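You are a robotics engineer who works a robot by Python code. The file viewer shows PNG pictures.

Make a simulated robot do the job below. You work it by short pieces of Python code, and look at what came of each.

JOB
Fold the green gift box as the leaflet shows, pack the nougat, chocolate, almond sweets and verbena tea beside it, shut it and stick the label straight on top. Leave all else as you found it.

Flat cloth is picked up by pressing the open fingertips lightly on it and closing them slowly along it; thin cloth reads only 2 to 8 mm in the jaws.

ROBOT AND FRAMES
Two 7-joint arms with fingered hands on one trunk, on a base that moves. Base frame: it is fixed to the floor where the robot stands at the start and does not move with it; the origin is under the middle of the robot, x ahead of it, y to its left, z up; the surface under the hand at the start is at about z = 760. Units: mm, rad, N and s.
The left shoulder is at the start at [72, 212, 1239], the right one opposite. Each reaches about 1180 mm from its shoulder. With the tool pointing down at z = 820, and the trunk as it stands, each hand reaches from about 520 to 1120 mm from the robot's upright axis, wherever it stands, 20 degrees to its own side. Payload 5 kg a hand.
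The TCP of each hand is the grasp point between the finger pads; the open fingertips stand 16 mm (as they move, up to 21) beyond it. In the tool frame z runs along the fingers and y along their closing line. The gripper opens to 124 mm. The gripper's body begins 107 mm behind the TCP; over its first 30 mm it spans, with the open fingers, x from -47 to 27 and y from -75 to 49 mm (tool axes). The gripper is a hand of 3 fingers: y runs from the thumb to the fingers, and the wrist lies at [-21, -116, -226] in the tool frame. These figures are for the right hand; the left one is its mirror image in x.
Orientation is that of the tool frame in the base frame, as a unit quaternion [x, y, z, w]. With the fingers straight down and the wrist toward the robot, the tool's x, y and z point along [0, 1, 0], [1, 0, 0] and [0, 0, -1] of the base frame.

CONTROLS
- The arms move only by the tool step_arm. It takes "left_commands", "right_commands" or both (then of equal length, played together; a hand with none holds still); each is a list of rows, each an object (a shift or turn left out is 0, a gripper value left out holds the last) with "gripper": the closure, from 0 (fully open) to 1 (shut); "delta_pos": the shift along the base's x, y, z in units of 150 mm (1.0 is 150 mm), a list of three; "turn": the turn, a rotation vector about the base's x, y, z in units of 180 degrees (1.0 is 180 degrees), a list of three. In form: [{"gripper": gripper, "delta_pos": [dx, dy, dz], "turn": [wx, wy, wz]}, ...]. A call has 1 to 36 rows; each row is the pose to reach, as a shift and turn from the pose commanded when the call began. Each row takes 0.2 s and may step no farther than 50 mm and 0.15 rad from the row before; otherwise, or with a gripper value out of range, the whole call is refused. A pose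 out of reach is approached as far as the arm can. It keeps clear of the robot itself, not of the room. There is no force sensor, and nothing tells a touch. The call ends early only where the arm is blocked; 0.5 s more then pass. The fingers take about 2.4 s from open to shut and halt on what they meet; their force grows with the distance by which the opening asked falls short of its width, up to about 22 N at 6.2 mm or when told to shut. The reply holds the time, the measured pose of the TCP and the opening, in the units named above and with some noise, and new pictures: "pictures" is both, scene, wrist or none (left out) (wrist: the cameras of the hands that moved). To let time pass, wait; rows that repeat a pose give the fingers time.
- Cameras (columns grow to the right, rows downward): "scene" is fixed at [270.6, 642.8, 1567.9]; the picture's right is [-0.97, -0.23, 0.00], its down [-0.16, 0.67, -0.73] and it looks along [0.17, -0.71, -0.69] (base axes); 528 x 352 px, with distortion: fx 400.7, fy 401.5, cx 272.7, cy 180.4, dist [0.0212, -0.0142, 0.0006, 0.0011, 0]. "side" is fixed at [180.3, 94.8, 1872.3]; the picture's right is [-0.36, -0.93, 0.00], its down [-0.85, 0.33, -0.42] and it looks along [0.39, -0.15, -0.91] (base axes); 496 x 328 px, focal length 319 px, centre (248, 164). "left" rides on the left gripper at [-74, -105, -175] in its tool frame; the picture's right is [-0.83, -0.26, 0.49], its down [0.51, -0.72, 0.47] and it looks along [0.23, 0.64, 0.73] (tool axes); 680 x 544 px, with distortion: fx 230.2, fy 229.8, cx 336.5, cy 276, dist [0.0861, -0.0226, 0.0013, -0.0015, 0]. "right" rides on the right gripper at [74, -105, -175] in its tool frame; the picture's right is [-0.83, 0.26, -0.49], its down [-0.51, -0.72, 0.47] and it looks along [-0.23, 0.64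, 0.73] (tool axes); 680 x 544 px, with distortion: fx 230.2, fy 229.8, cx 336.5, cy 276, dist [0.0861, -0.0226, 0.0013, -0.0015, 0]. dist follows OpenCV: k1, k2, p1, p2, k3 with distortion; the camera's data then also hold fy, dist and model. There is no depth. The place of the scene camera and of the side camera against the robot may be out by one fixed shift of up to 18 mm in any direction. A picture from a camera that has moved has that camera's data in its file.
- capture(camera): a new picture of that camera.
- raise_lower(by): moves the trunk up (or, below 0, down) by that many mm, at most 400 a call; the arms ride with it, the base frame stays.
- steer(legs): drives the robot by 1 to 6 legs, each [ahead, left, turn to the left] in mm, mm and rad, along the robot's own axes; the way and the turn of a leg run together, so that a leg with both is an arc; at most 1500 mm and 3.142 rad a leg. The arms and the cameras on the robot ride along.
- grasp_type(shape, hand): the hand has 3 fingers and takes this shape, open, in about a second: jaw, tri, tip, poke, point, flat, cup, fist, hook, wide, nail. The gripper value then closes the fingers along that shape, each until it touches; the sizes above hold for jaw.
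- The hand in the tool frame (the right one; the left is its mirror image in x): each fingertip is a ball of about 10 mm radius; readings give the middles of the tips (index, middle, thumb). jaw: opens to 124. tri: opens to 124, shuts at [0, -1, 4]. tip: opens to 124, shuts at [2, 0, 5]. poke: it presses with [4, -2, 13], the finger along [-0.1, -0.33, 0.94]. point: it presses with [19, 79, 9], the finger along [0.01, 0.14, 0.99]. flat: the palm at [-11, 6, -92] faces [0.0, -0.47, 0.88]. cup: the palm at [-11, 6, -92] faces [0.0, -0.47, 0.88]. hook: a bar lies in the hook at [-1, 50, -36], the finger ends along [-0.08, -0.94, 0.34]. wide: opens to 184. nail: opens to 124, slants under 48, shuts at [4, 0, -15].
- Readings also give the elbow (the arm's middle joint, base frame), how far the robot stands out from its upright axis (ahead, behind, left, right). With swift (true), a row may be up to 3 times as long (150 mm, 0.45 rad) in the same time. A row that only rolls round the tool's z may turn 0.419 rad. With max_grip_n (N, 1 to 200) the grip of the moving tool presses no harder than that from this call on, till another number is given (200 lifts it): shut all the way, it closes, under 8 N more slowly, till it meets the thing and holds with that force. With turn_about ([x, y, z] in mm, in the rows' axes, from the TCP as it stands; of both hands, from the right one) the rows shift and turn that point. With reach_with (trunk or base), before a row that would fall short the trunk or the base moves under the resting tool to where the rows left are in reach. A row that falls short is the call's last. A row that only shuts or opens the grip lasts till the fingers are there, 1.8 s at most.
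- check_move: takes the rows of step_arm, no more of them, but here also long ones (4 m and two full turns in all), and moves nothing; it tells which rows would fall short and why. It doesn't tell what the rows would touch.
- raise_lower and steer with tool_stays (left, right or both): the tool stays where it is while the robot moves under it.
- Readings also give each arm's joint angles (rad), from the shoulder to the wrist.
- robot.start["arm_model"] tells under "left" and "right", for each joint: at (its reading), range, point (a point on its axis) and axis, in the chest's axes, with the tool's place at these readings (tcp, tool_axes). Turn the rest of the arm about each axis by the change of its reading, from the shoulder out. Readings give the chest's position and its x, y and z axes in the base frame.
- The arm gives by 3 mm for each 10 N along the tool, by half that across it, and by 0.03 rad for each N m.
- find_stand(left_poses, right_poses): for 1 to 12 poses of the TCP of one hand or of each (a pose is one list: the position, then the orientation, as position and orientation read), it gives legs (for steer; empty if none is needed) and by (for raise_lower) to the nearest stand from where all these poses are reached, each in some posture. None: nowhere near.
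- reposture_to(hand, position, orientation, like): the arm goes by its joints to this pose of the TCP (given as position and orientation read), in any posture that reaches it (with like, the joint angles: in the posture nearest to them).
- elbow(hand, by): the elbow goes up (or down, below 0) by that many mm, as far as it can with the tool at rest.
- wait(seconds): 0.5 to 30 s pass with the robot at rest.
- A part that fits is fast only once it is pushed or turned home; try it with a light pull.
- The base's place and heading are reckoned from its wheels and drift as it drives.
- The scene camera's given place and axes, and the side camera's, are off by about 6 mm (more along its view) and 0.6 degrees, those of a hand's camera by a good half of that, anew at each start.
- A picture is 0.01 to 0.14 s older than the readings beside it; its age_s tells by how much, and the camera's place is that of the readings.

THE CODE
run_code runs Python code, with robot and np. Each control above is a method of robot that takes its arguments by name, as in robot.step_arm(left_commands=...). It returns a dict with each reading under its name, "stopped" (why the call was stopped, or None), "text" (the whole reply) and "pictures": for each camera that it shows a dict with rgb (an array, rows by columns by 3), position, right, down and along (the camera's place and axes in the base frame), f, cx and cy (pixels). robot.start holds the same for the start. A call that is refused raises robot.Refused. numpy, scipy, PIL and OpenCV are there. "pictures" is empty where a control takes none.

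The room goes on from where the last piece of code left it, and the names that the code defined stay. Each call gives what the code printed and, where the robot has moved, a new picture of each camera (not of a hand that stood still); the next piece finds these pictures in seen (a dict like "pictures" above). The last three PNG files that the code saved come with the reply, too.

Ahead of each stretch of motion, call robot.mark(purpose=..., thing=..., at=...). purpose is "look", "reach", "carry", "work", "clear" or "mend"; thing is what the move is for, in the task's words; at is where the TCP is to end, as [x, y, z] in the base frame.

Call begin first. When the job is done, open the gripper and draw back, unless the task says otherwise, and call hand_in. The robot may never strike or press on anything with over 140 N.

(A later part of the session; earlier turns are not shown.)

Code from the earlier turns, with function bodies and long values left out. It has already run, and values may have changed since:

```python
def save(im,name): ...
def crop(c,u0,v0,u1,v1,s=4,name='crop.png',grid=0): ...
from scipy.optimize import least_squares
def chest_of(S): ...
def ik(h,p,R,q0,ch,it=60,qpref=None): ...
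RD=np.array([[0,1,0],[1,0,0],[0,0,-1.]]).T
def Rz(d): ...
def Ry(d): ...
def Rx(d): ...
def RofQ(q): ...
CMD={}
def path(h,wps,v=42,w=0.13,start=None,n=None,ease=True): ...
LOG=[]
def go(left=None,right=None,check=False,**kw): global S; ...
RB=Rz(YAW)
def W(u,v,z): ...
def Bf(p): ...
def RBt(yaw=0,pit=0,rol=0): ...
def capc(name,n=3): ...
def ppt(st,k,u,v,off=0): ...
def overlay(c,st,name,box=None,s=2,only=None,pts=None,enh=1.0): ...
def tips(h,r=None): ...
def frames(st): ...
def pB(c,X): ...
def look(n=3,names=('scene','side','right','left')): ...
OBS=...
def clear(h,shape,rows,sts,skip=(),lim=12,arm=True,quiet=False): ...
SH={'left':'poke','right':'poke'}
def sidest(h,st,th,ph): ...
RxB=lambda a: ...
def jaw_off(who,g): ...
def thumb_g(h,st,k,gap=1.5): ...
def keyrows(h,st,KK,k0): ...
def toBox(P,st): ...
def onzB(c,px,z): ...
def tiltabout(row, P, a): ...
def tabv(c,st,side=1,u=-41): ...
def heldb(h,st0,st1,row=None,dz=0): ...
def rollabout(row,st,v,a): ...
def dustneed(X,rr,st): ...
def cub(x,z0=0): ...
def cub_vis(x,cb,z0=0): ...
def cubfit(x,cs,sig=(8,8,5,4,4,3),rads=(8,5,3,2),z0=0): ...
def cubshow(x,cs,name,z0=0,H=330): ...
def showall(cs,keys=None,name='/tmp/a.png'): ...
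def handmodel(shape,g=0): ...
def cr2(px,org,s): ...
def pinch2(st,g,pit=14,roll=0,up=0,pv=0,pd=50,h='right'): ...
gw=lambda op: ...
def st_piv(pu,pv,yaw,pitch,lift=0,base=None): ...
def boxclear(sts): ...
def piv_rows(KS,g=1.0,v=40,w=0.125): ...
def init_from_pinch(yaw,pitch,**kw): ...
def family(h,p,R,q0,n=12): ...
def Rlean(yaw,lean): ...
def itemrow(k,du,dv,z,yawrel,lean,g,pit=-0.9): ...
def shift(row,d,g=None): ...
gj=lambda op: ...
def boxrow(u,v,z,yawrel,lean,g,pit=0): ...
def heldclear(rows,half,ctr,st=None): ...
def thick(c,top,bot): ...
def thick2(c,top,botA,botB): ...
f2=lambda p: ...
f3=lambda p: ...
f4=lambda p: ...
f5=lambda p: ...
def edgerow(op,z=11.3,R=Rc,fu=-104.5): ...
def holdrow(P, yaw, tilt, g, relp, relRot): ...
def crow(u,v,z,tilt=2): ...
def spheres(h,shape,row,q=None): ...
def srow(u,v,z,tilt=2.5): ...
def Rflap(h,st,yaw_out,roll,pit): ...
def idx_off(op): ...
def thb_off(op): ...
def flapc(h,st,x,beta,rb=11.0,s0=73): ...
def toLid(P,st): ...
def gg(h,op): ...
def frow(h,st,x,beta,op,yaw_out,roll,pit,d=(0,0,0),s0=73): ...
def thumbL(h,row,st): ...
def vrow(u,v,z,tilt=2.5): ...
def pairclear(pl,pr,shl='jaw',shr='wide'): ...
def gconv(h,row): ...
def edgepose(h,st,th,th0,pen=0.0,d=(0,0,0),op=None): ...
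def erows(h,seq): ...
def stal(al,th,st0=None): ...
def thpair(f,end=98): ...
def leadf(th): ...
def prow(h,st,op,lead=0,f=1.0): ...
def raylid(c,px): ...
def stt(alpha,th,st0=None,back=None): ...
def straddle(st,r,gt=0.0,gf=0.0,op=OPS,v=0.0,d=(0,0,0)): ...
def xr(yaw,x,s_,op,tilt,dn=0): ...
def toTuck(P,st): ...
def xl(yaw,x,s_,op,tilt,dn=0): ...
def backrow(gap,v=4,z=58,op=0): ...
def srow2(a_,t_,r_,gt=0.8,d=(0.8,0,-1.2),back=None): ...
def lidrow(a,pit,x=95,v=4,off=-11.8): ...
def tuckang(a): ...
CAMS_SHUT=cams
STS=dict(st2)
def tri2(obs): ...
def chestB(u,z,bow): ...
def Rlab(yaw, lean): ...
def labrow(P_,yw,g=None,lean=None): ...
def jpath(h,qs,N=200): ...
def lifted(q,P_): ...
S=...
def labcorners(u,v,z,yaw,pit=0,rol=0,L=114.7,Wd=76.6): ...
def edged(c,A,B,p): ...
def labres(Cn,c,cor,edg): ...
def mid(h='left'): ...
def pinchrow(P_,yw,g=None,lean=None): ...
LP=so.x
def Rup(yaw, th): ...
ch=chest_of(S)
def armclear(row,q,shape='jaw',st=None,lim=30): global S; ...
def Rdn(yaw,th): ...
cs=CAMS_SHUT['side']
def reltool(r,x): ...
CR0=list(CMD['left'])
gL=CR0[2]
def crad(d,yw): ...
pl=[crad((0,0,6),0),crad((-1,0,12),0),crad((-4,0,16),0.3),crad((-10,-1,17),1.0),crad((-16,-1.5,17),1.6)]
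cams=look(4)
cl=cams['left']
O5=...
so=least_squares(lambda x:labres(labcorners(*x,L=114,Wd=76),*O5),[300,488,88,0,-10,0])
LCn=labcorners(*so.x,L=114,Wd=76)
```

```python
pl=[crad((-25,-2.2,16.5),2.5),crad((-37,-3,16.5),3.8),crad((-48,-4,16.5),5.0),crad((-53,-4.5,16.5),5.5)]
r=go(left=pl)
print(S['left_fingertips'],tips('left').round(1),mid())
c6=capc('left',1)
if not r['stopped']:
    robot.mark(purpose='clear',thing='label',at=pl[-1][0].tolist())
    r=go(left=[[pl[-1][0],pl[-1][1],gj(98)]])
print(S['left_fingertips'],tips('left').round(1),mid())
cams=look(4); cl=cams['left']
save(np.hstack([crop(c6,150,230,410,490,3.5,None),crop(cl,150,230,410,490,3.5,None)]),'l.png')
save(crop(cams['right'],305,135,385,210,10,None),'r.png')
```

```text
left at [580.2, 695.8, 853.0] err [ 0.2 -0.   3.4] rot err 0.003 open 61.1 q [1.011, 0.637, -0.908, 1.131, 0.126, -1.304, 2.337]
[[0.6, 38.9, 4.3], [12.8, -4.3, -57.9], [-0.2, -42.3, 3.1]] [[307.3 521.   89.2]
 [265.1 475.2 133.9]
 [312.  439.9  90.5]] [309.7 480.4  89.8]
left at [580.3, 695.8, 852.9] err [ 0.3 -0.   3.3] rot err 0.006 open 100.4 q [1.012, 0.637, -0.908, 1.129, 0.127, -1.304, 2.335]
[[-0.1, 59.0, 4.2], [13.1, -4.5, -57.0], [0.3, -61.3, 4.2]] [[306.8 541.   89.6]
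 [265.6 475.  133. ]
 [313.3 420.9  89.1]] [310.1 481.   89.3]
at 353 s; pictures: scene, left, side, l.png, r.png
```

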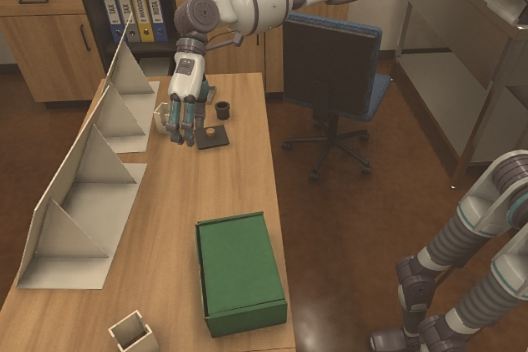

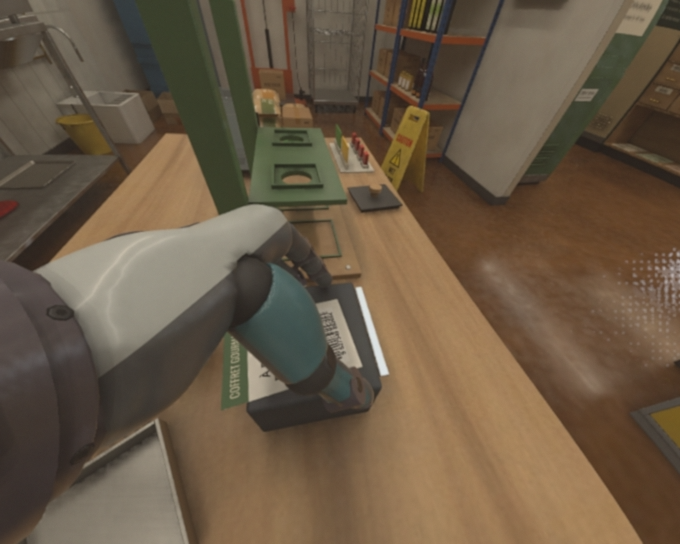

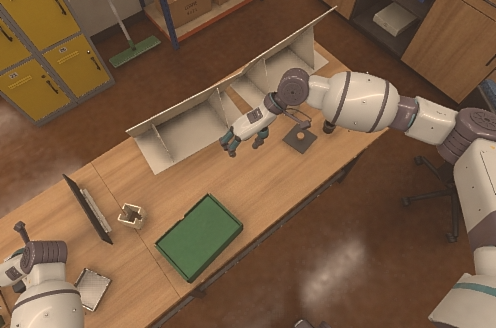

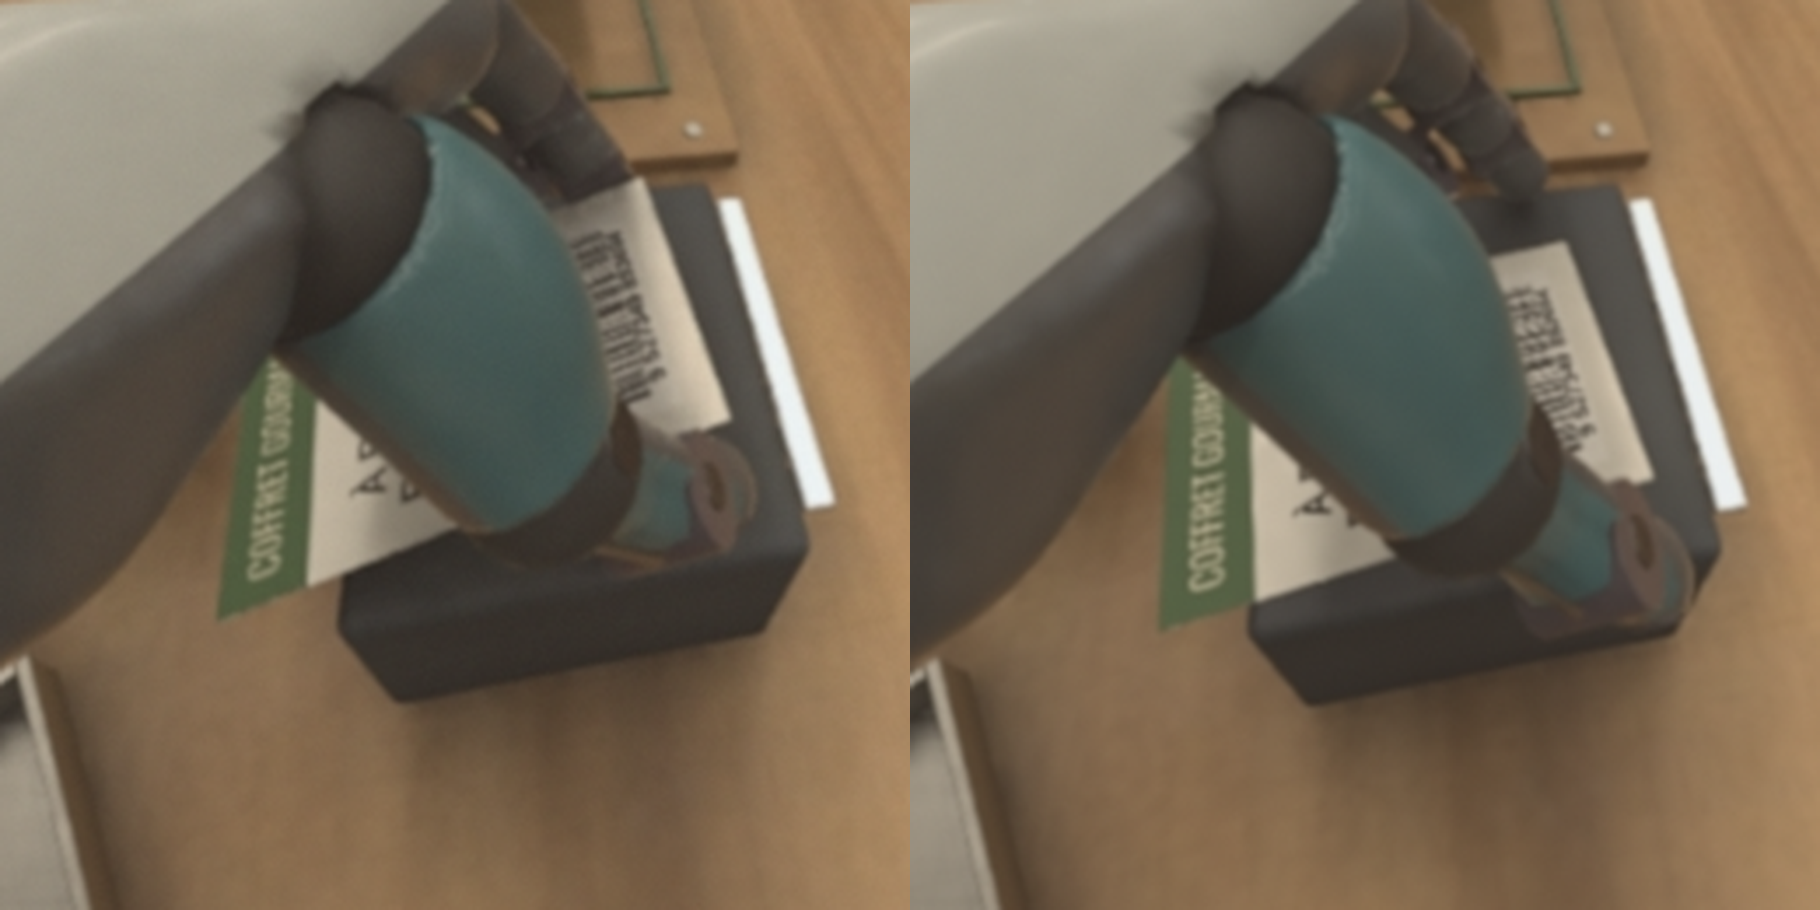

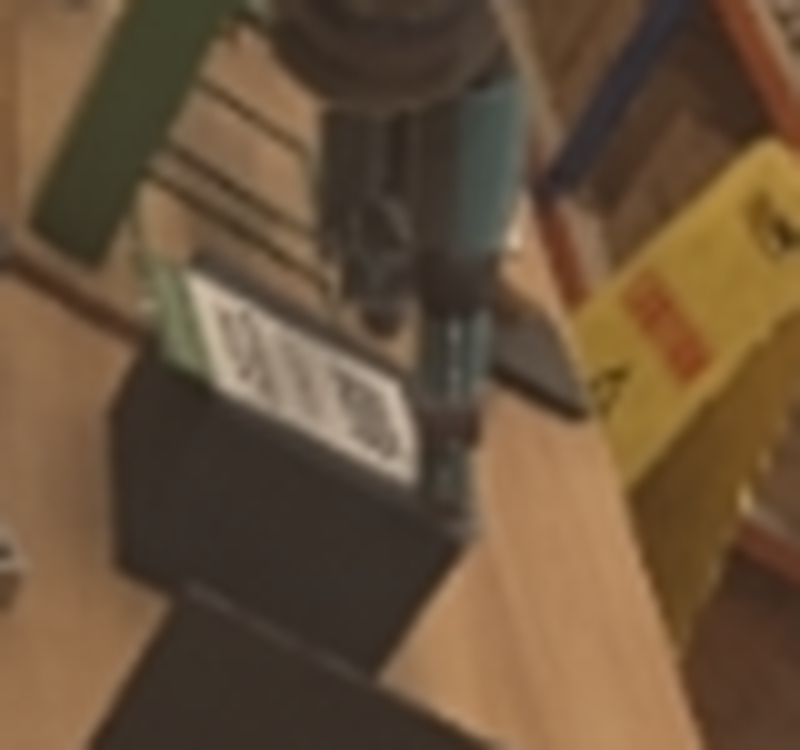

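```python
CL7=cams
O7=(cl,[(1,(336.6,298.4)),(0,(361.8,365.8)),(3,(220.9,410.1))],[(3,(248.4,400.9)),(3,(287.2,388.9)),(1,(316.4,302.6)),(2,(224.4,335.8))])
so=least_squares(lambda x:labres(labcorners(*x,L=114,Wd=76),*O7),[265,480,75,3]); print(so.x.round(1),so.fun.round(1))
LB=so.x; print(labcorners(*LB,L=114,Wd=76).round(1))
O6=(c6,[(1,(332.9,280.1)),(0,(358.6,349.2)),(3,(211.5,406.9))],[(3,(237.2,396.6)),(3,(279.5,380.1)),(1,(312.9,287.5)),(2,(218.9,345.2))])
s6=least_squares(lambda x:labres(labcorners(*x,L=114,Wd=76),*O6),[265,480,90,3,-15,0]); print(s6.x.round(1),s6.fun.round(1)); print(labcorners(*s6.x,L=114,Wd=76).round(1))
print('disp near-right top',onzB(cl,(246.3,409),73),'bottom',onzB(cl,(263.5,431.5),0),'edge at label',onzB(cl,(248,401),73.5))
print('peel',onzB(cl,(388.6,374),75),onzB(cl,(361,286.5),75))
save(overlay(cl,None,None,box=(190,260,410,450),s=6,pts=list(labcorners(*LB,L=114,Wd=76))),'l.png')
```

```text
[264.5 480.   74.6   5.2] [ 0.2  0.3  0.2 -0.1  0.2 -0.2 -0.1  0.3  0.5 -0.6]
[[324.7 447.3  74.6]
 [317.8 523.   74.6]
 [204.2 512.6  74.6]
 [211.2 436.9  74.6]]
[259.2 480.   94.8   4.3 -15.5  -3.5] [ 0.2  0.  -0.1  0.   0.1  0.1 -0.1  0.3  0.  -0.1]
[[316.2 446.2 112.3]
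 [311.8 522.  107.8]
 [202.3 513.8  77.3]
 [206.7 438.1  81.8]]
disp near-right top [228.6 433.9  73. ] bottom [229.5 431.8   0. ] edge at label [229.6 439.1  73.5]
peel [345.3 436.3  75. ] [349.2 535.2  75. ]
at 353 s; pictures: l.png
```

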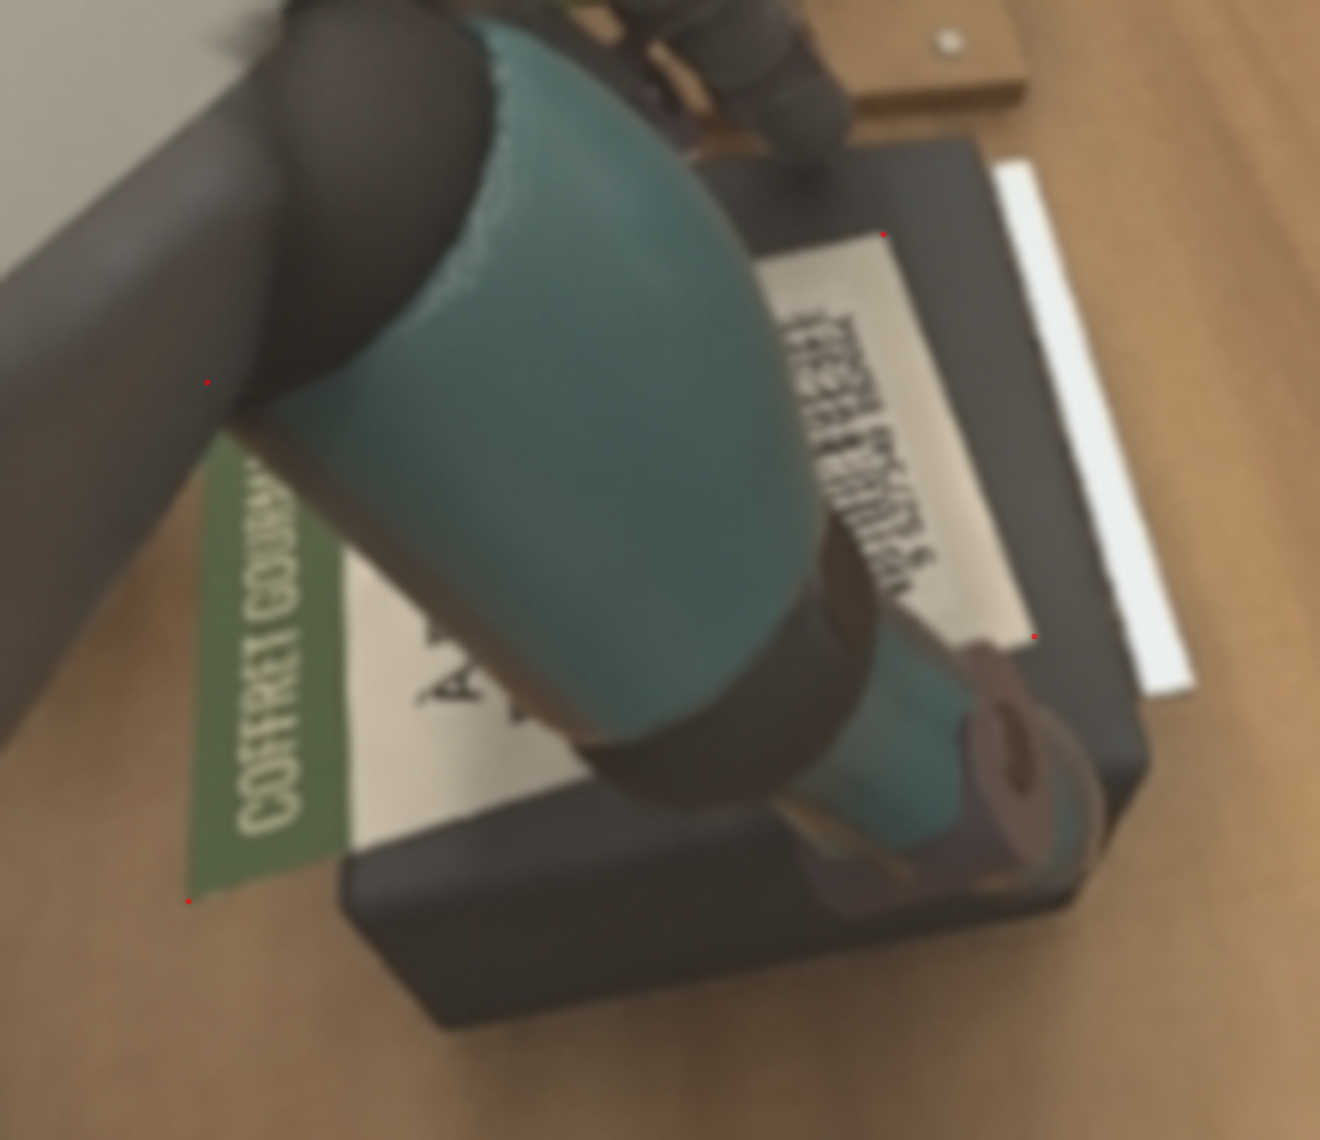

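```python
TH=30; YL=5.2
def dnrow(P_,yaw,th,g=None,err=(0,0,3.5)):
    R=Rdn(yaw,th); return [W(*(np.array(P_,float)-err))-R@np.array([0,-1.5,4.0]),R,g]
eL=np.array([np.cos(np.radians(YL)),np.sin(np.radians(YL)),0])
PG=np.array([222.3,476.1,75.0])
wl=[shift(CMD['left'],(-8,0,45)),[W(245,470,170),RB@Rz(4)@Ry(-45)@Rz(48)@RD,gj(98)],dnrow(PG-45*eL+[0,0,62],YL,TH+5,gj(98))]
pl=path('left',wl,v=42,w=0.135); print(len(pl))
clear('left','tip',pl,STS,lim=35)
pl2=path('left',[dnrow(PG-45*eL+[0,0,18],YL,TH,gj(50)),dnrow(PG-32*eL+[0,0,2],YL,TH,gj(32)),dnrow(PG,YL,TH,gj(32))],start=pl[-1][:2]+[0.0],v=12)
clear('left','jaw',pl+pl2,STS,lim=20)
r=go(left=pl+pl2,check=True)
q=np.array(S['left_joint angles'])
for i,row in enumerate(pl+pl2):
    q,ep,er,pts=ik('left',row[0],row[1],q,chest_of(S),it=10)
    if i%2==0: print(i,round(ep,1),q.round(2),Bf(pts[3]).round(),Bf(pts[5]).round())
```

```text
14
left [(32.6, 0, 'ttip', 'disp'), (33.8, 13, 'ttip', 'cup')]
left [(9.2, 22, 'itip', 'disp'), (9.3, 22, 'mtip', 'disp'), (10.6, 22, 'ttip', 'disp'), (14.1, 22, 'middle', 'disp'), (15.4, 22, 'thumb', 'cup')]
every row is in reach
left fingertips at the last pose, as now bent (base frame): [[529.0, 674.0, 887.0], [446.0, 649.0, 863.0], [475.0, 648.0, 785.0]]
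0 0.0 [ 1.   0.7 -0.9  1.2  0.1 -1.4  2.3] [-256.  482.  350.] [166. 359. 296.]
2 0.0 [ 1.   0.8 -0.9  1.4  0.1 -1.3  2.3] [-285.  518.  359.] [124. 357. 304.]
4 0.0 [ 0.9  0.9 -1.   1.5 -0.1 -1.2  2.3] [-318.  552.  370.] [ 74. 363. 289.]
6 0.0 [ 0.9  0.9 -1.1  1.6 -0.3 -1.1  2.3] [-350.  580.  382.] [ 28. 381. 265.]
8 0.0 [ 0.9  1.  -1.1  1.6 -0.5 -1.   2.3] [-373.  599.  393.] [ -9. 400. 239.]
10 0.0 [ 0.8  1.1 -1.2  1.6 -0.7 -0.9  2.3] [-394.  613.  403.] [-41. 427. 210.]
12 0.0 [ 0.8  1.1 -1.2  1.6 -1.  -0.8  2.4] [-412.  623.  410.] [-70. 460. 180.]
14 0.0 [ 0.8  1.1 -1.2  1.6 -1.1 -0.8  2.4] [-413.  621.  405.] [-78. 470. 159.]
16 0.0 [ 0.8  1.1 -1.2  1.5 -1.2 -0.9  2.5] [-408.  609.  386.] [-79. 470. 123.]
18 0.0 [ 0.8  1.  -1.3  1.4 -1.3 -0.9  2.6] [-400.  596.  368.] [-74. 471.  95.]
20 0.0 [ 0.8  1.  -1.3  1.3 -1.3 -0.9  2.6] [-386.  585.  360.] [-54. 472.  88.]
22 0.0 [ 0.8  0.9 -1.3  1.3 -1.4 -0.9  2.6] [-373.  575.  355.] [-34. 474.  87.]
at 353 s; pictures: scene, side
```

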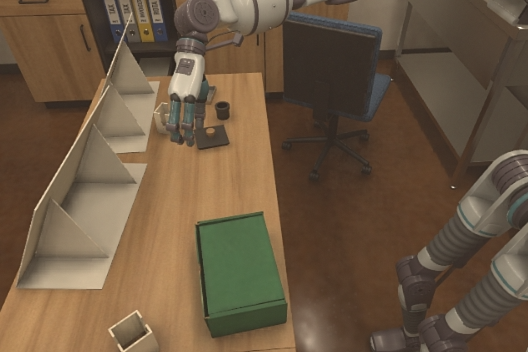

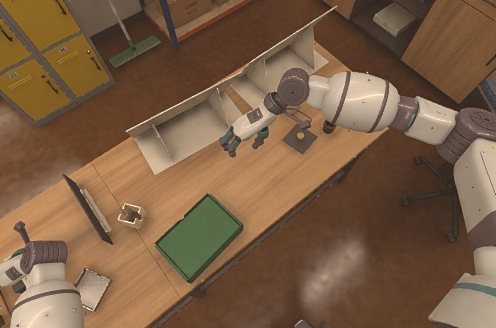

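```python
robot.mark(purpose='reach',thing='label',at=dnrow(PG,YL,TH)[0].tolist())
r=go(left=pl,max_grip_n=200)
if not r['stopped']:
    S=robot.grasp_type(shape='jaw',hand='left'); LOG.append(S); SH['left']='jaw'; CMD['left'][2]=0.0
    pl2=path('left',[dnrow(PG-45*eL+[0,0,25],YL,TH+1,gj(32)),dnrow(PG-38*eL+[0,0,8],YL,TH,gj(32)),dnrow(PG-24*eL+[0,0,1],YL,TH,gj(32))],n=8)
    for x in pl2: x[2]=gj(32)
    r=go(left=pl2)
print(S['left_fingertips'],tips('left').round(1))
cams=look(4); cl=cams['left']
save(overlay(cl,None,None,box=(220,200,480,460),s=5,pts=list(labcorners(*LB,L=114,Wd=76))+list(tips('left'))),'l.png')
```

```text
left at [457.6, 639.8, 900.9] err [-1.3 -1.5  3.9] rot err 0.006 open 100.4 q [0.808, 1.133, -1.251, 1.602, -1.103, -0.829, 2.398]
left at [478.0, 650.1, 840.1] err [0.3 0.1 4.3] rot err 0.007 open 31.5 q [0.789, 0.988, -1.281, 1.361, -1.316, -0.913, 2.597]
[[-9.5, 24.4, 4.6], [15.7, 24.6, 4.6], [0.0, -26.6, 3.8]] [[212.9 465.7  99. ]
 [210.6 490.8  99.2]
 [186.2 472.7  55.1]]
at 359 s; pictures: scene, left, side, l.png
```

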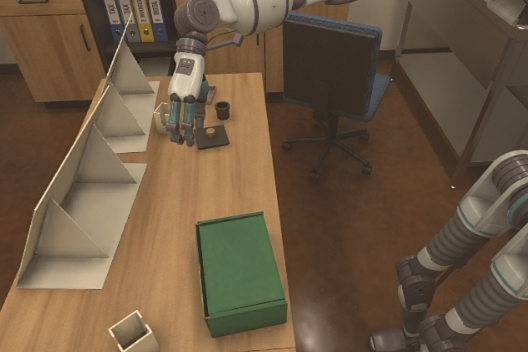

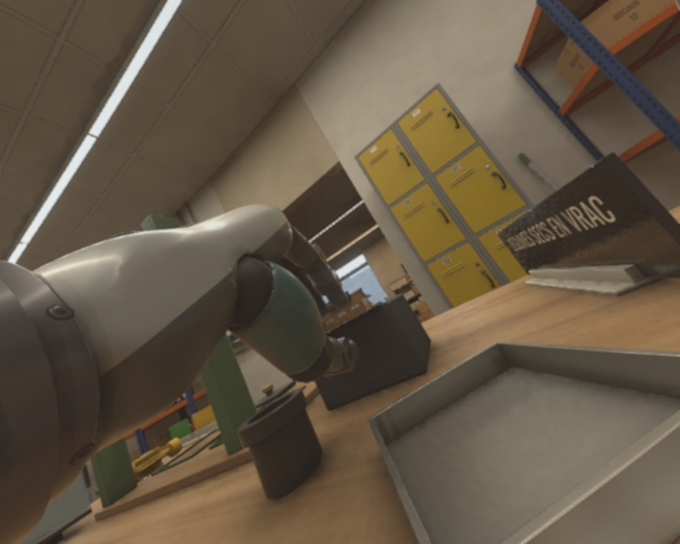

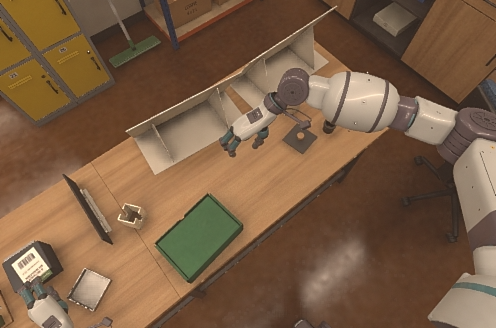

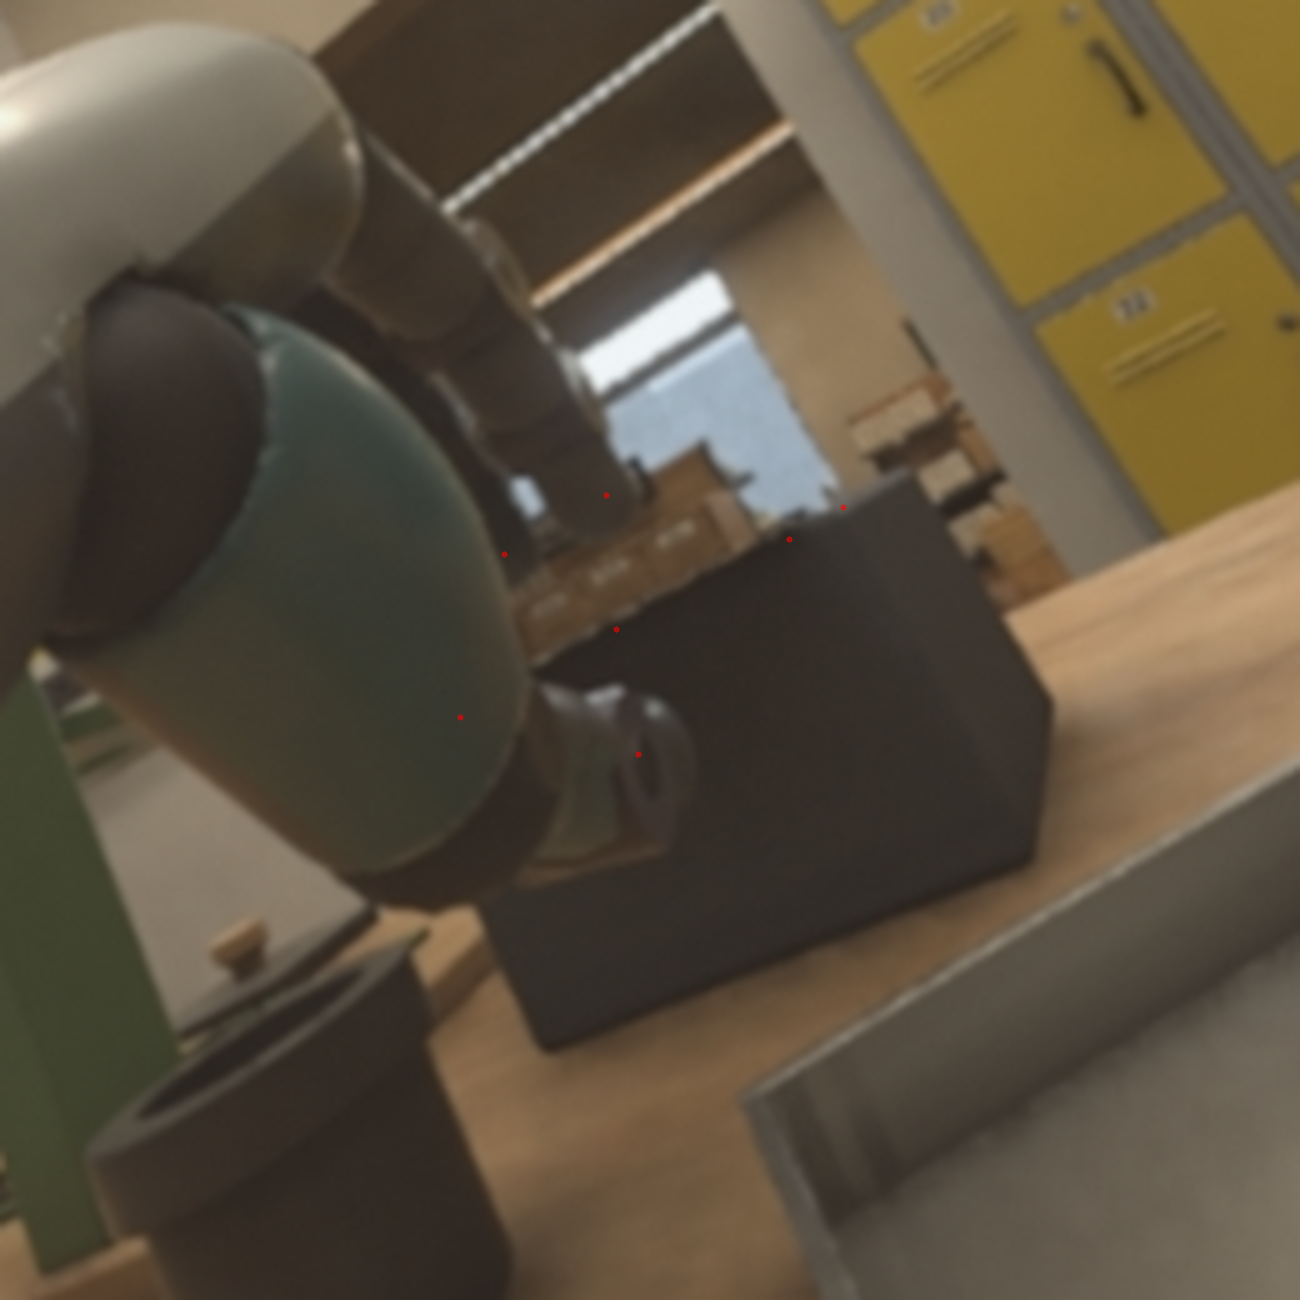

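```python
LCs=labcorners(*LB,L=114,Wd=76)
save(overlay(cams['side'],None,None,box=(0,235,90,325),s=11,pts=list(LCs)+list(tips('left'))),'f.png')
def dcor(u,v,yaw,H,z0,Wd=118,Dp=105):
    R=Rz(yaw); return np.array([[0,Wd/2,0],[0,-Wd/2,0],[0,-Wd/2,H],[Dp,-Wd/2,0],[Dp,-Wd/2,H]])@R.T+[u,v,z0]
obs=np.array([(329.1,410.1),(426.1,371.1),(392.5,298.9),(430.5,340.5),(401.8,292.5)])
so=least_squares(lambda x:(pB(cl,dcor(x[0],x[1],-2.3,x[2],x[3]))-obs).ravel(),[231,490,75,0]); print(so.x.round(1),so.fun.round(1))
```

```text
[232.5 488.1  71.7   3.7] [ 0.  -0.8  2.3 -0.8 -4.7  2.1  1.5 -0.7  1.4  0.1]
at 359 s; pictures: f.png
```

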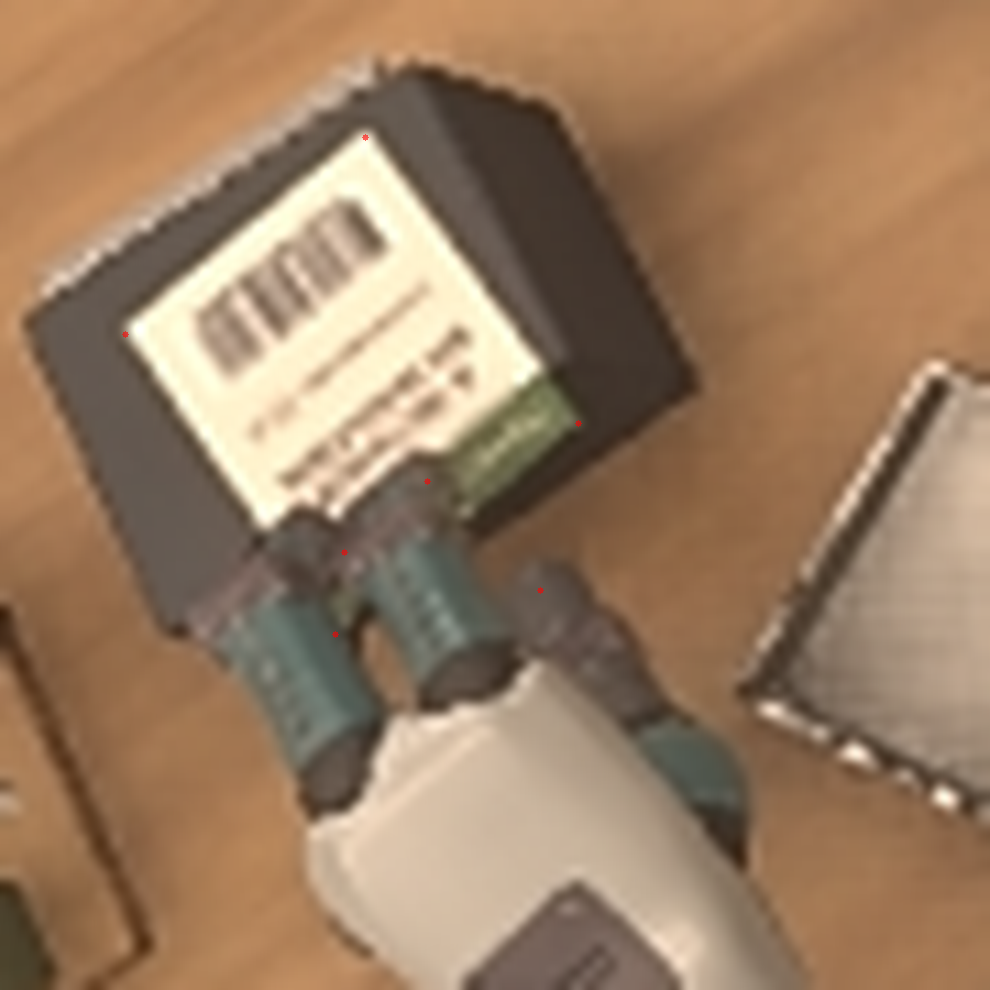

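```python
t=tips('left'); m=((t[0]+t[1])/2+t[2])/2
d=np.array([222.5,477.3,76.3])-m; print(m,d)
pl=[shift(CMD['left'],d*0.55),shift(CMD['left'],d)]
r=go(left=pl)
print(tips('left').round(1))
r=go(left=[[pl[-1][0],pl[-1][1],1.0]],max_grip_n=8)
print(S['left_fingertips'],tips('left').round(1))
cams=look(2); cl=cams['left']
a=overlay(cams['side'],None,None,box=(0,235,90,325),s=8,pts=list(LCs)+list(tips('left')))
b=overlay(cl,None,None,box=(270,240,450,420),s=4,pts=list(tips('left')))
save(np.hstack([a,b]),'f.png')
```

```text
[199.  475.5  77.1] [23.5  1.8 -0.8]
left at [498.8, 659.6, 837.3] err [-0.4 -0.1  2.3] rot err 0.008 open 30.5 q [0.813, 0.949, -1.274, 1.295, -1.333, -0.878, 2.621]
[[235.7 467.6  96.3]
 [234.8 493.4  96.7]
 [209.  474.5  52.3]]
left at [498.6, 659.4, 837.8] err [-0.6 -0.3  2.8] rot err 0.008 open 1.8 q [0.813, 0.949, -1.274, 1.295, -1.335, -0.881, 2.621]
[[-9.2, 8.2, 4.6], [15.3, 9.9, 4.8], [0.3, -12.8, 2.7]] [[227.4 467.   82.7]
 [226.1 491.5  84. ]
 [214.6 475.3  65.3]]
at 361 s; pictures: scene, left, side, f.png
```

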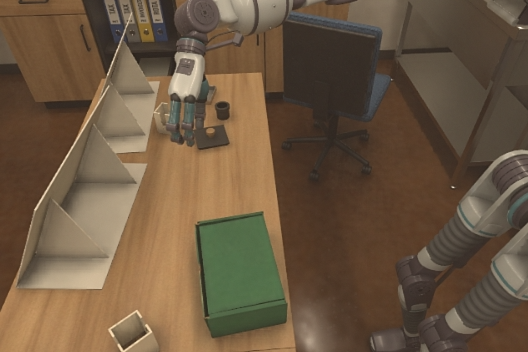

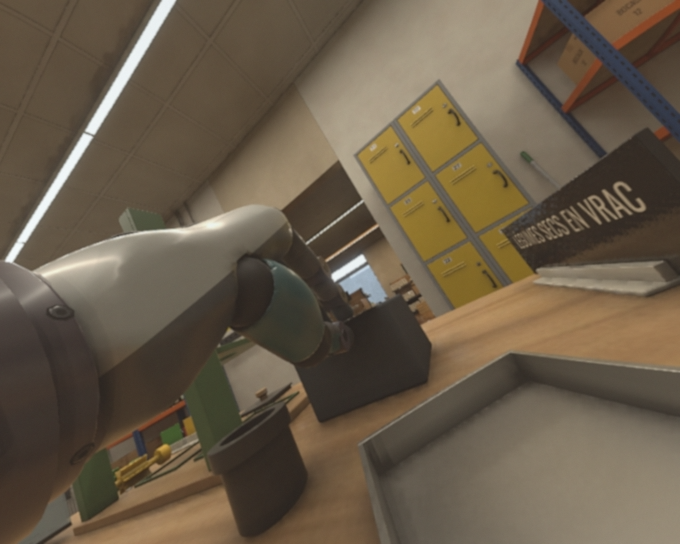

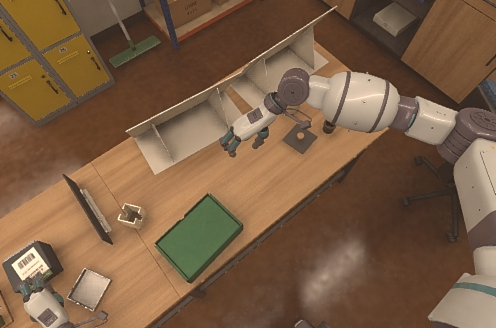

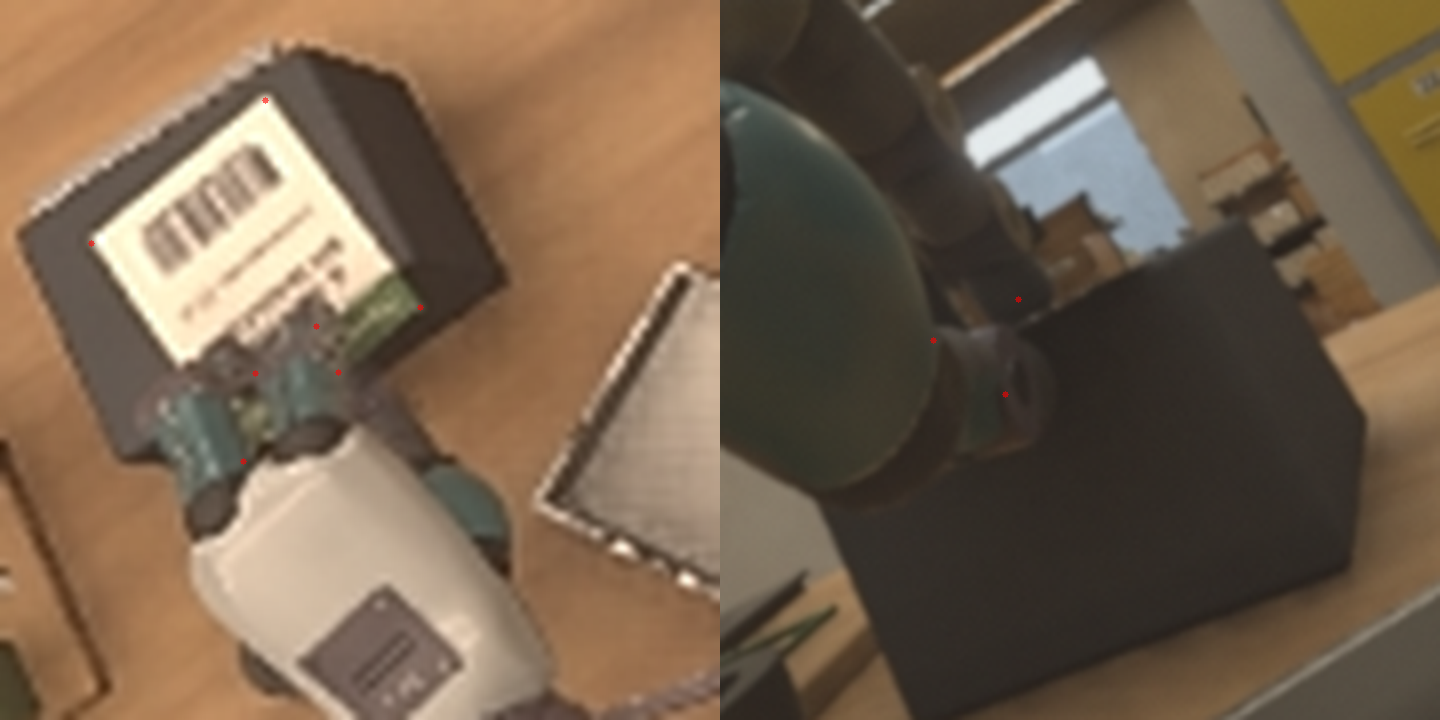

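```python
b0=CMD['left']
pl=[shift(b0,d) for d in ((0,0,5),(0.5,0,14),(2,0,26),(4,0,40),(6,0,56),(4,-3,74),(-2,-10,90))]
robot.mark(purpose='carry',thing='label',at=W(-43,39,110).tolist())
r=go(left=pl)
print(S['left_fingertips'],tips('left').round(1))
cams=look(3); cl=cams['left']
a=overlay(cams['side'],None,None,box=(0,235,90,325),s=8,pts=list(tips('left')))
b=overlay(cl,None,None,box=(290,250,470,430),s=4,pts=list(tips('left')))
save(np.hstack([a,b]),'f.png')
save(crop(cams['right'],295,115,385,210,10,None),'r.png')
```

```text
left at [499.6, 648.6, 929.1] err [-1.1 -1.   4.1] rot err 0.007 open 0.6 q [0.85, 1.072, -1.23, 1.527, -1.166, -0.84, 2.433]
[[-8.6, 5.7, 5.4], [16.1, 8.5, 4.6], [-0.2, -9.8, 3.4]] [[224.2 457.1 171.4]
 [222.5 481.7 174.2]
 [214.  464.5 158.9]]
at 364 s; pictures: scene, left, side, f.png, r.png
```

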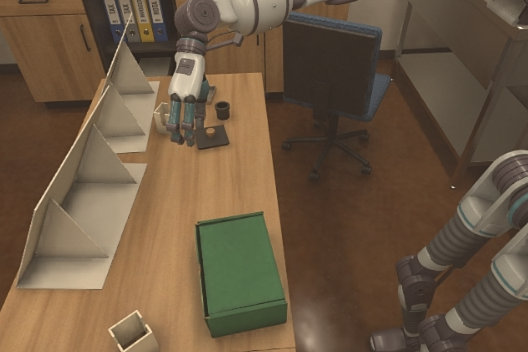

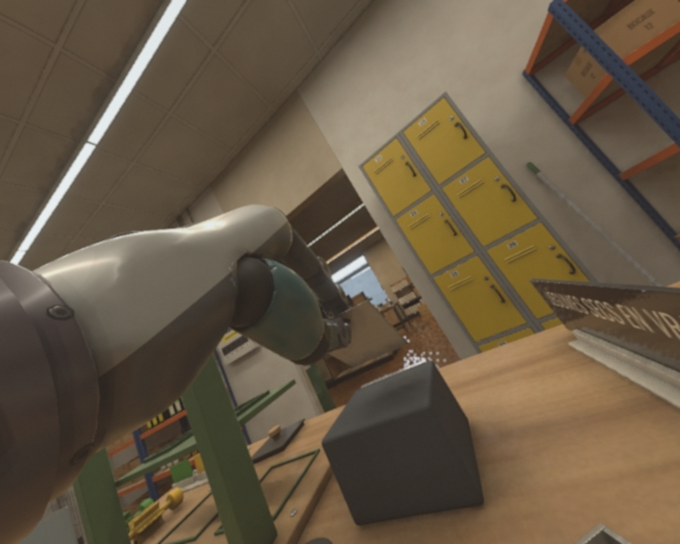

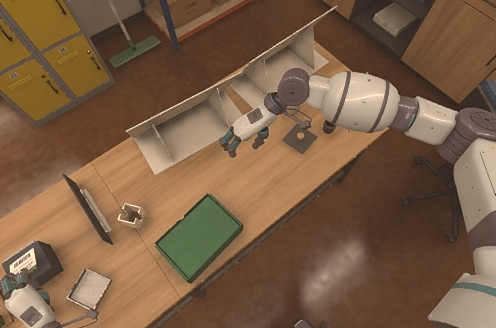

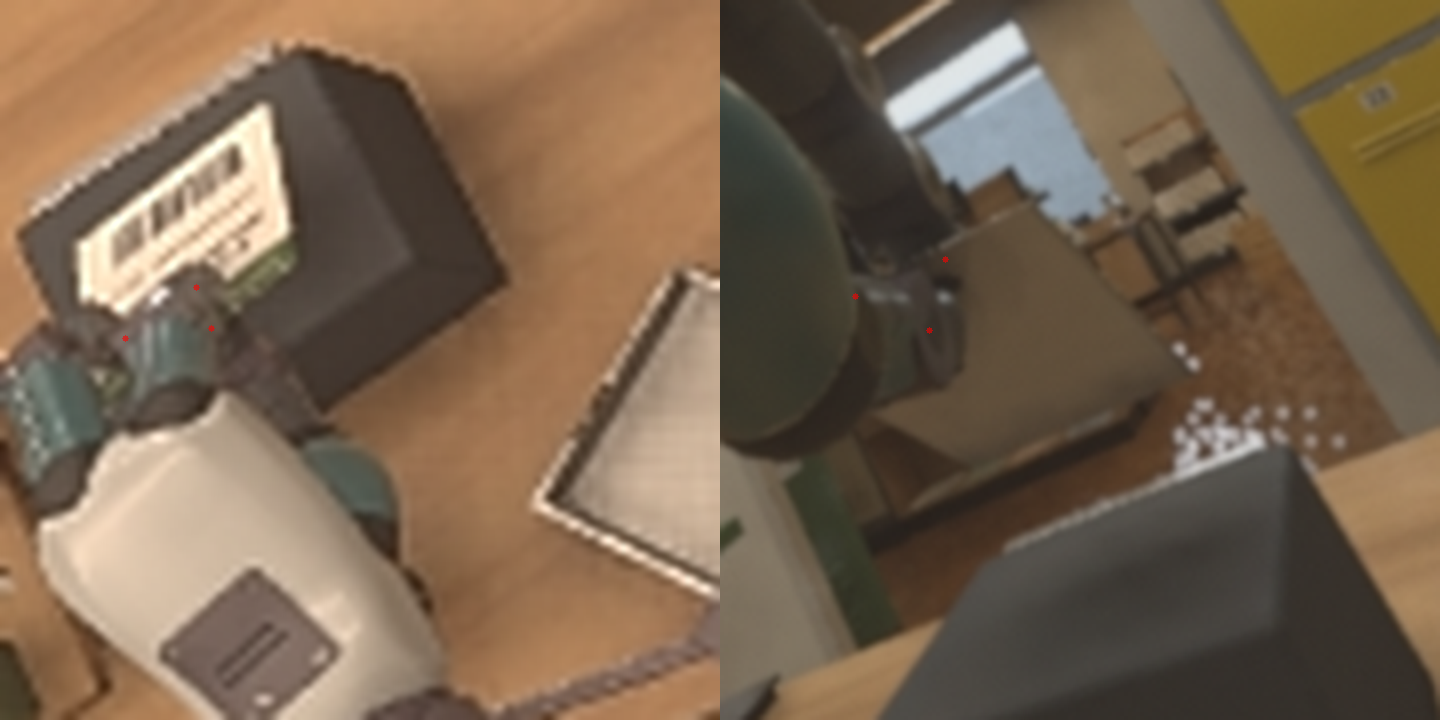

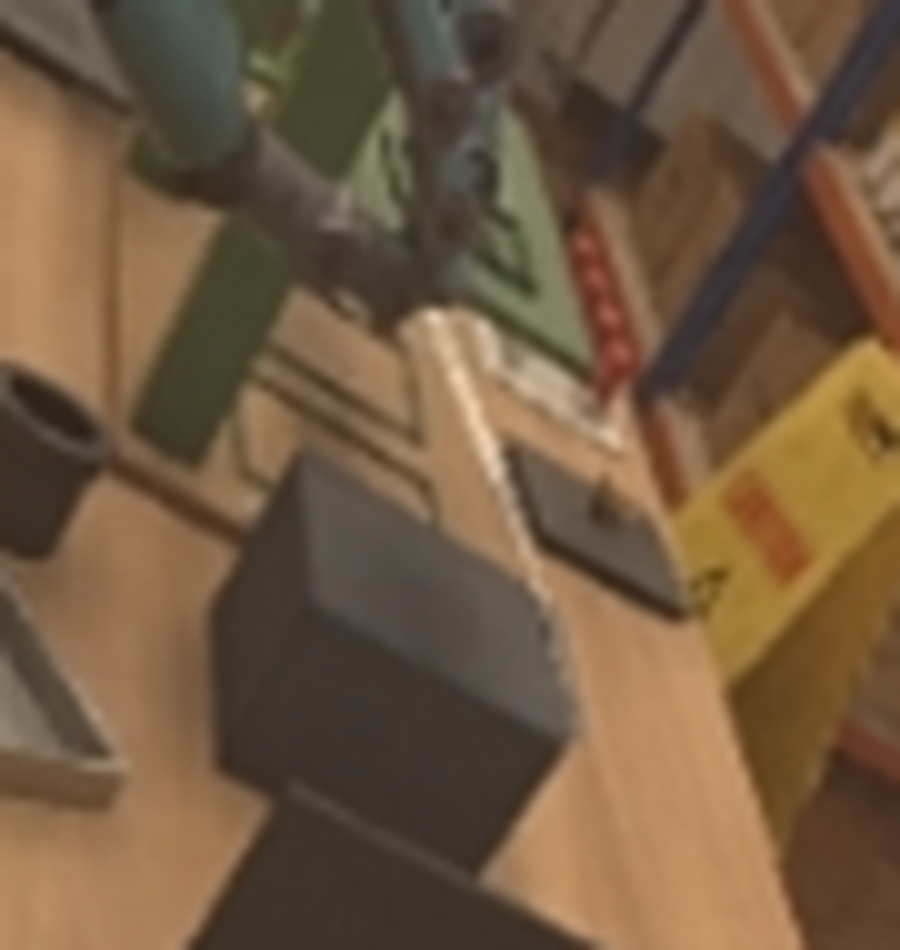

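```python
CL8=cams
O8=(cl,[(3,(366.8,300)),(0,(407,342.3)),(1,(352,366.8))],[(1,(327.5,354)),(2,(345.8,312))])
O8s=(cams['side'],[(0,(33,247)),(1,(9.1,264.9)),(3,(36.8,267.8))],[(1,(9.8,272))])
x0=[255,470,140,5,35,0]
for f in (lambda x:labres(labcorners(*x,L=114,Wd=76),*O8),lambda x:np.r_[labres(labcorners(*x,L=114,Wd=76),*O8),2*labres(labcorners(*x,L=114,Wd=76),*O8s)]):
    so=least_squares(f,x0); print(so.x.round(1),so.fun.round(1)); print((np.sqrt(np.diag(np.linalg.inv(so.jac.T@so.jac)))*0.5).round(1))
    Cn=labcorners(*so.x,L=114,Wd=76); print(Cn.round(1)); print([reltool(S,x).round(1) for x in Cn])
    Rl=Rz(so.x[3])@Ry(so.x[4])@Rx(so.x[5]); print('tips in label',((tips('left')-so.x[:3])@Rl).round(1))
LH=so.x
Rt=RB.T@RofQ(S['left_orientation']); LREL=(Rt.T@(LH[:3]-Bf(S['left_position'])),Rt.T@Rl); print(LREL)
```

```text
[255.6 470.9 143.    5.2  32.5   1.5] [ 0.2  0.4 -0.1 -0.1  0.1  0.1  0.1  0.4]
[2.6 0.9 0.4 0.3 0.4 0.6]
[[306.4 437.3 111.5]
 [300.6 513.1 113.2]
 [204.8 504.4 174.4]
 [210.6 428.7 172.7]]
[array([-36. ,  -6.6, 104.6]), array([ 39.9,  -4.2, 105. ]), array([40.4,  1.1, -8.9]), array([-35.6,  -1.3,  -9.3])]
tips in label [[-42.7 -10.7   6.8]
 [-43.8  14.    8.7]
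 [-44.   -2.8  -9.1]]
[252.3 468.8 143.    4.4  32.1   1.4] [ 0.6  0.2  1.6 -0.6  1.2 -0.2 -0.   0.3 -1.3  1.  -0.3  1.3 -0.4  0.5 -0.5]
[0.5 0.2 0.3 0.2 0.3 0.4]
[[302.9 434.6 111.9]
 [298.  510.4 113.5]
 [201.7 503.  174. ]
 [206.6 427.2 172.5]]
[array([-38.4,  -8.1, 101.1]), array([ 37.5,  -5.4, 102.4]), array([ 39.3,  -0.8, -11.5]), array([-36.6,  -3.5, -12.8])]
tips in label [[-39.6  -9.3   8.9]
 [-40.9  15.4  10.8]
 [-41.1  -1.5  -7. ]]
(array([ 0.4, -4.4, 44.8]), array([[-0.,  1., -0.],
       [-0.,  0.,  1.],
       [ 1.,  0.,  0.]]))
at 364 s; pictures: none, as the robot has not moved
```

```python
LREL=(np.array([1.2,-3.5,46.3]),Rt.T@(Rz(4.8)@Ry(32.3)@Rx(1.4)))
Rlid,tlid=frames(STS)['lid']; print(Rlid.round(3))
YB=5.3; eB=np.array([np.cos(np.radians(YB)),np.sin(np.radians(YB)),0])
FE=ppt(STS,'lid',-158.5-75.75-57-3,18,-1.15); print('far edge target',FE)
def labhold(FEp,tilt,yaw=YB,rol=0,err=(0,0,3.5),g=1.0):
    Rl=Rz(yaw)@Ry(tilt)@Rx(rol); c=np.array(FEp)-Rl@[57,0,0]; Rt_=Rl@LREL[1].T
    return [W(*(c-Rt_@LREL[0]-err)),RB@Rt_,g]
wl=[labhold((235,370,140),32.3),labhold((130,200,145),32.3),labhold(FE+[6,25,42],32),labhold(FE+[0,0,16],32)]
pl=path('left',wl,v=38); print(len(pl))
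clear('left','jaw',pl,STS,lim=45); pairclear(pl,[CMD['right']])
r=go(left=pl+[labhold(FE,32),shift(labhold(FE,32),(-13,-1,-32))],check=True)
q=np.array(S['left_joint angles'])
for i,row in enumerate(pl):
    q,ep,er,pts=ik('left',row[0],row[1],q,chest_of(S),it=10)
    if i%2==0: print(i,round(ep,1),q.round(2),Bf(pts[3]).round(),Bf(pts[5]).round())
```

```text
[[-1.  -0.1 -0. ]
 [-0.1  1.  -0. ]
 [ 0.   0.  -1. ]]
far edge target [63.7 49.1 83.6]
15
left [(42.6, 14, 'thumb', 'back'), (42.6, 14, 'thumb', 'lid')]
pair (246, 14, 'index', 'itip') [ 0.6  0.6 -1.4  2.  -1.2 -1.5  1.7] [ 1.1  1.  -0.9  1.7  1.8 -1.  -0.8]
every row is in reach
left fingertips at the last pose, as now bent (base frame): [[417.0, 157.0, 871.0], [406.0, 179.0, 873.0], [405.0, 160.0, 858.0]]
0 0.0 [ 0.8  1.1 -1.2  1.6 -1.1 -0.9  2.4] [-394.  616.  402.] [-49. 444. 184.]
2 0.0 [ 0.8  1.1 -1.2  1.8 -1.  -1.   2.2] [-404.  619.  401.] [-87. 382. 201.]
4 0.0 [ 0.8  1.1 -1.2  1.9 -1.  -1.1  2.1] [-405.  612.  387.] [-125.  321.  206.]
6 0.0 [ 0.7  1.  -1.3  2.  -1.  -1.2  2. ] [-403.  599.  365.] [-164.  261.  208.]
8 0.0 [ 0.7  0.9 -1.3  2.1 -1.  -1.3  1.9] [-397.  576.  335.] [-201.  200.  209.]
10 0.0 [ 0.7  0.8 -1.3  2.1 -1.1 -1.4  1.8] [-388.  540.  296.] [-235.  135.  206.]
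12 0.0 [ 0.7  0.7 -1.4  2.1 -1.1 -1.5  1.7] [-382.  493.  255.] [-265.   71.  193.]
14 0.0 [ 0.6  0.6 -1.4  2.  -1.2 -1.5  1.7] [-381.  456.  228.] [-277.   31.  162.]
at 364 s; pictures: scene, side
```

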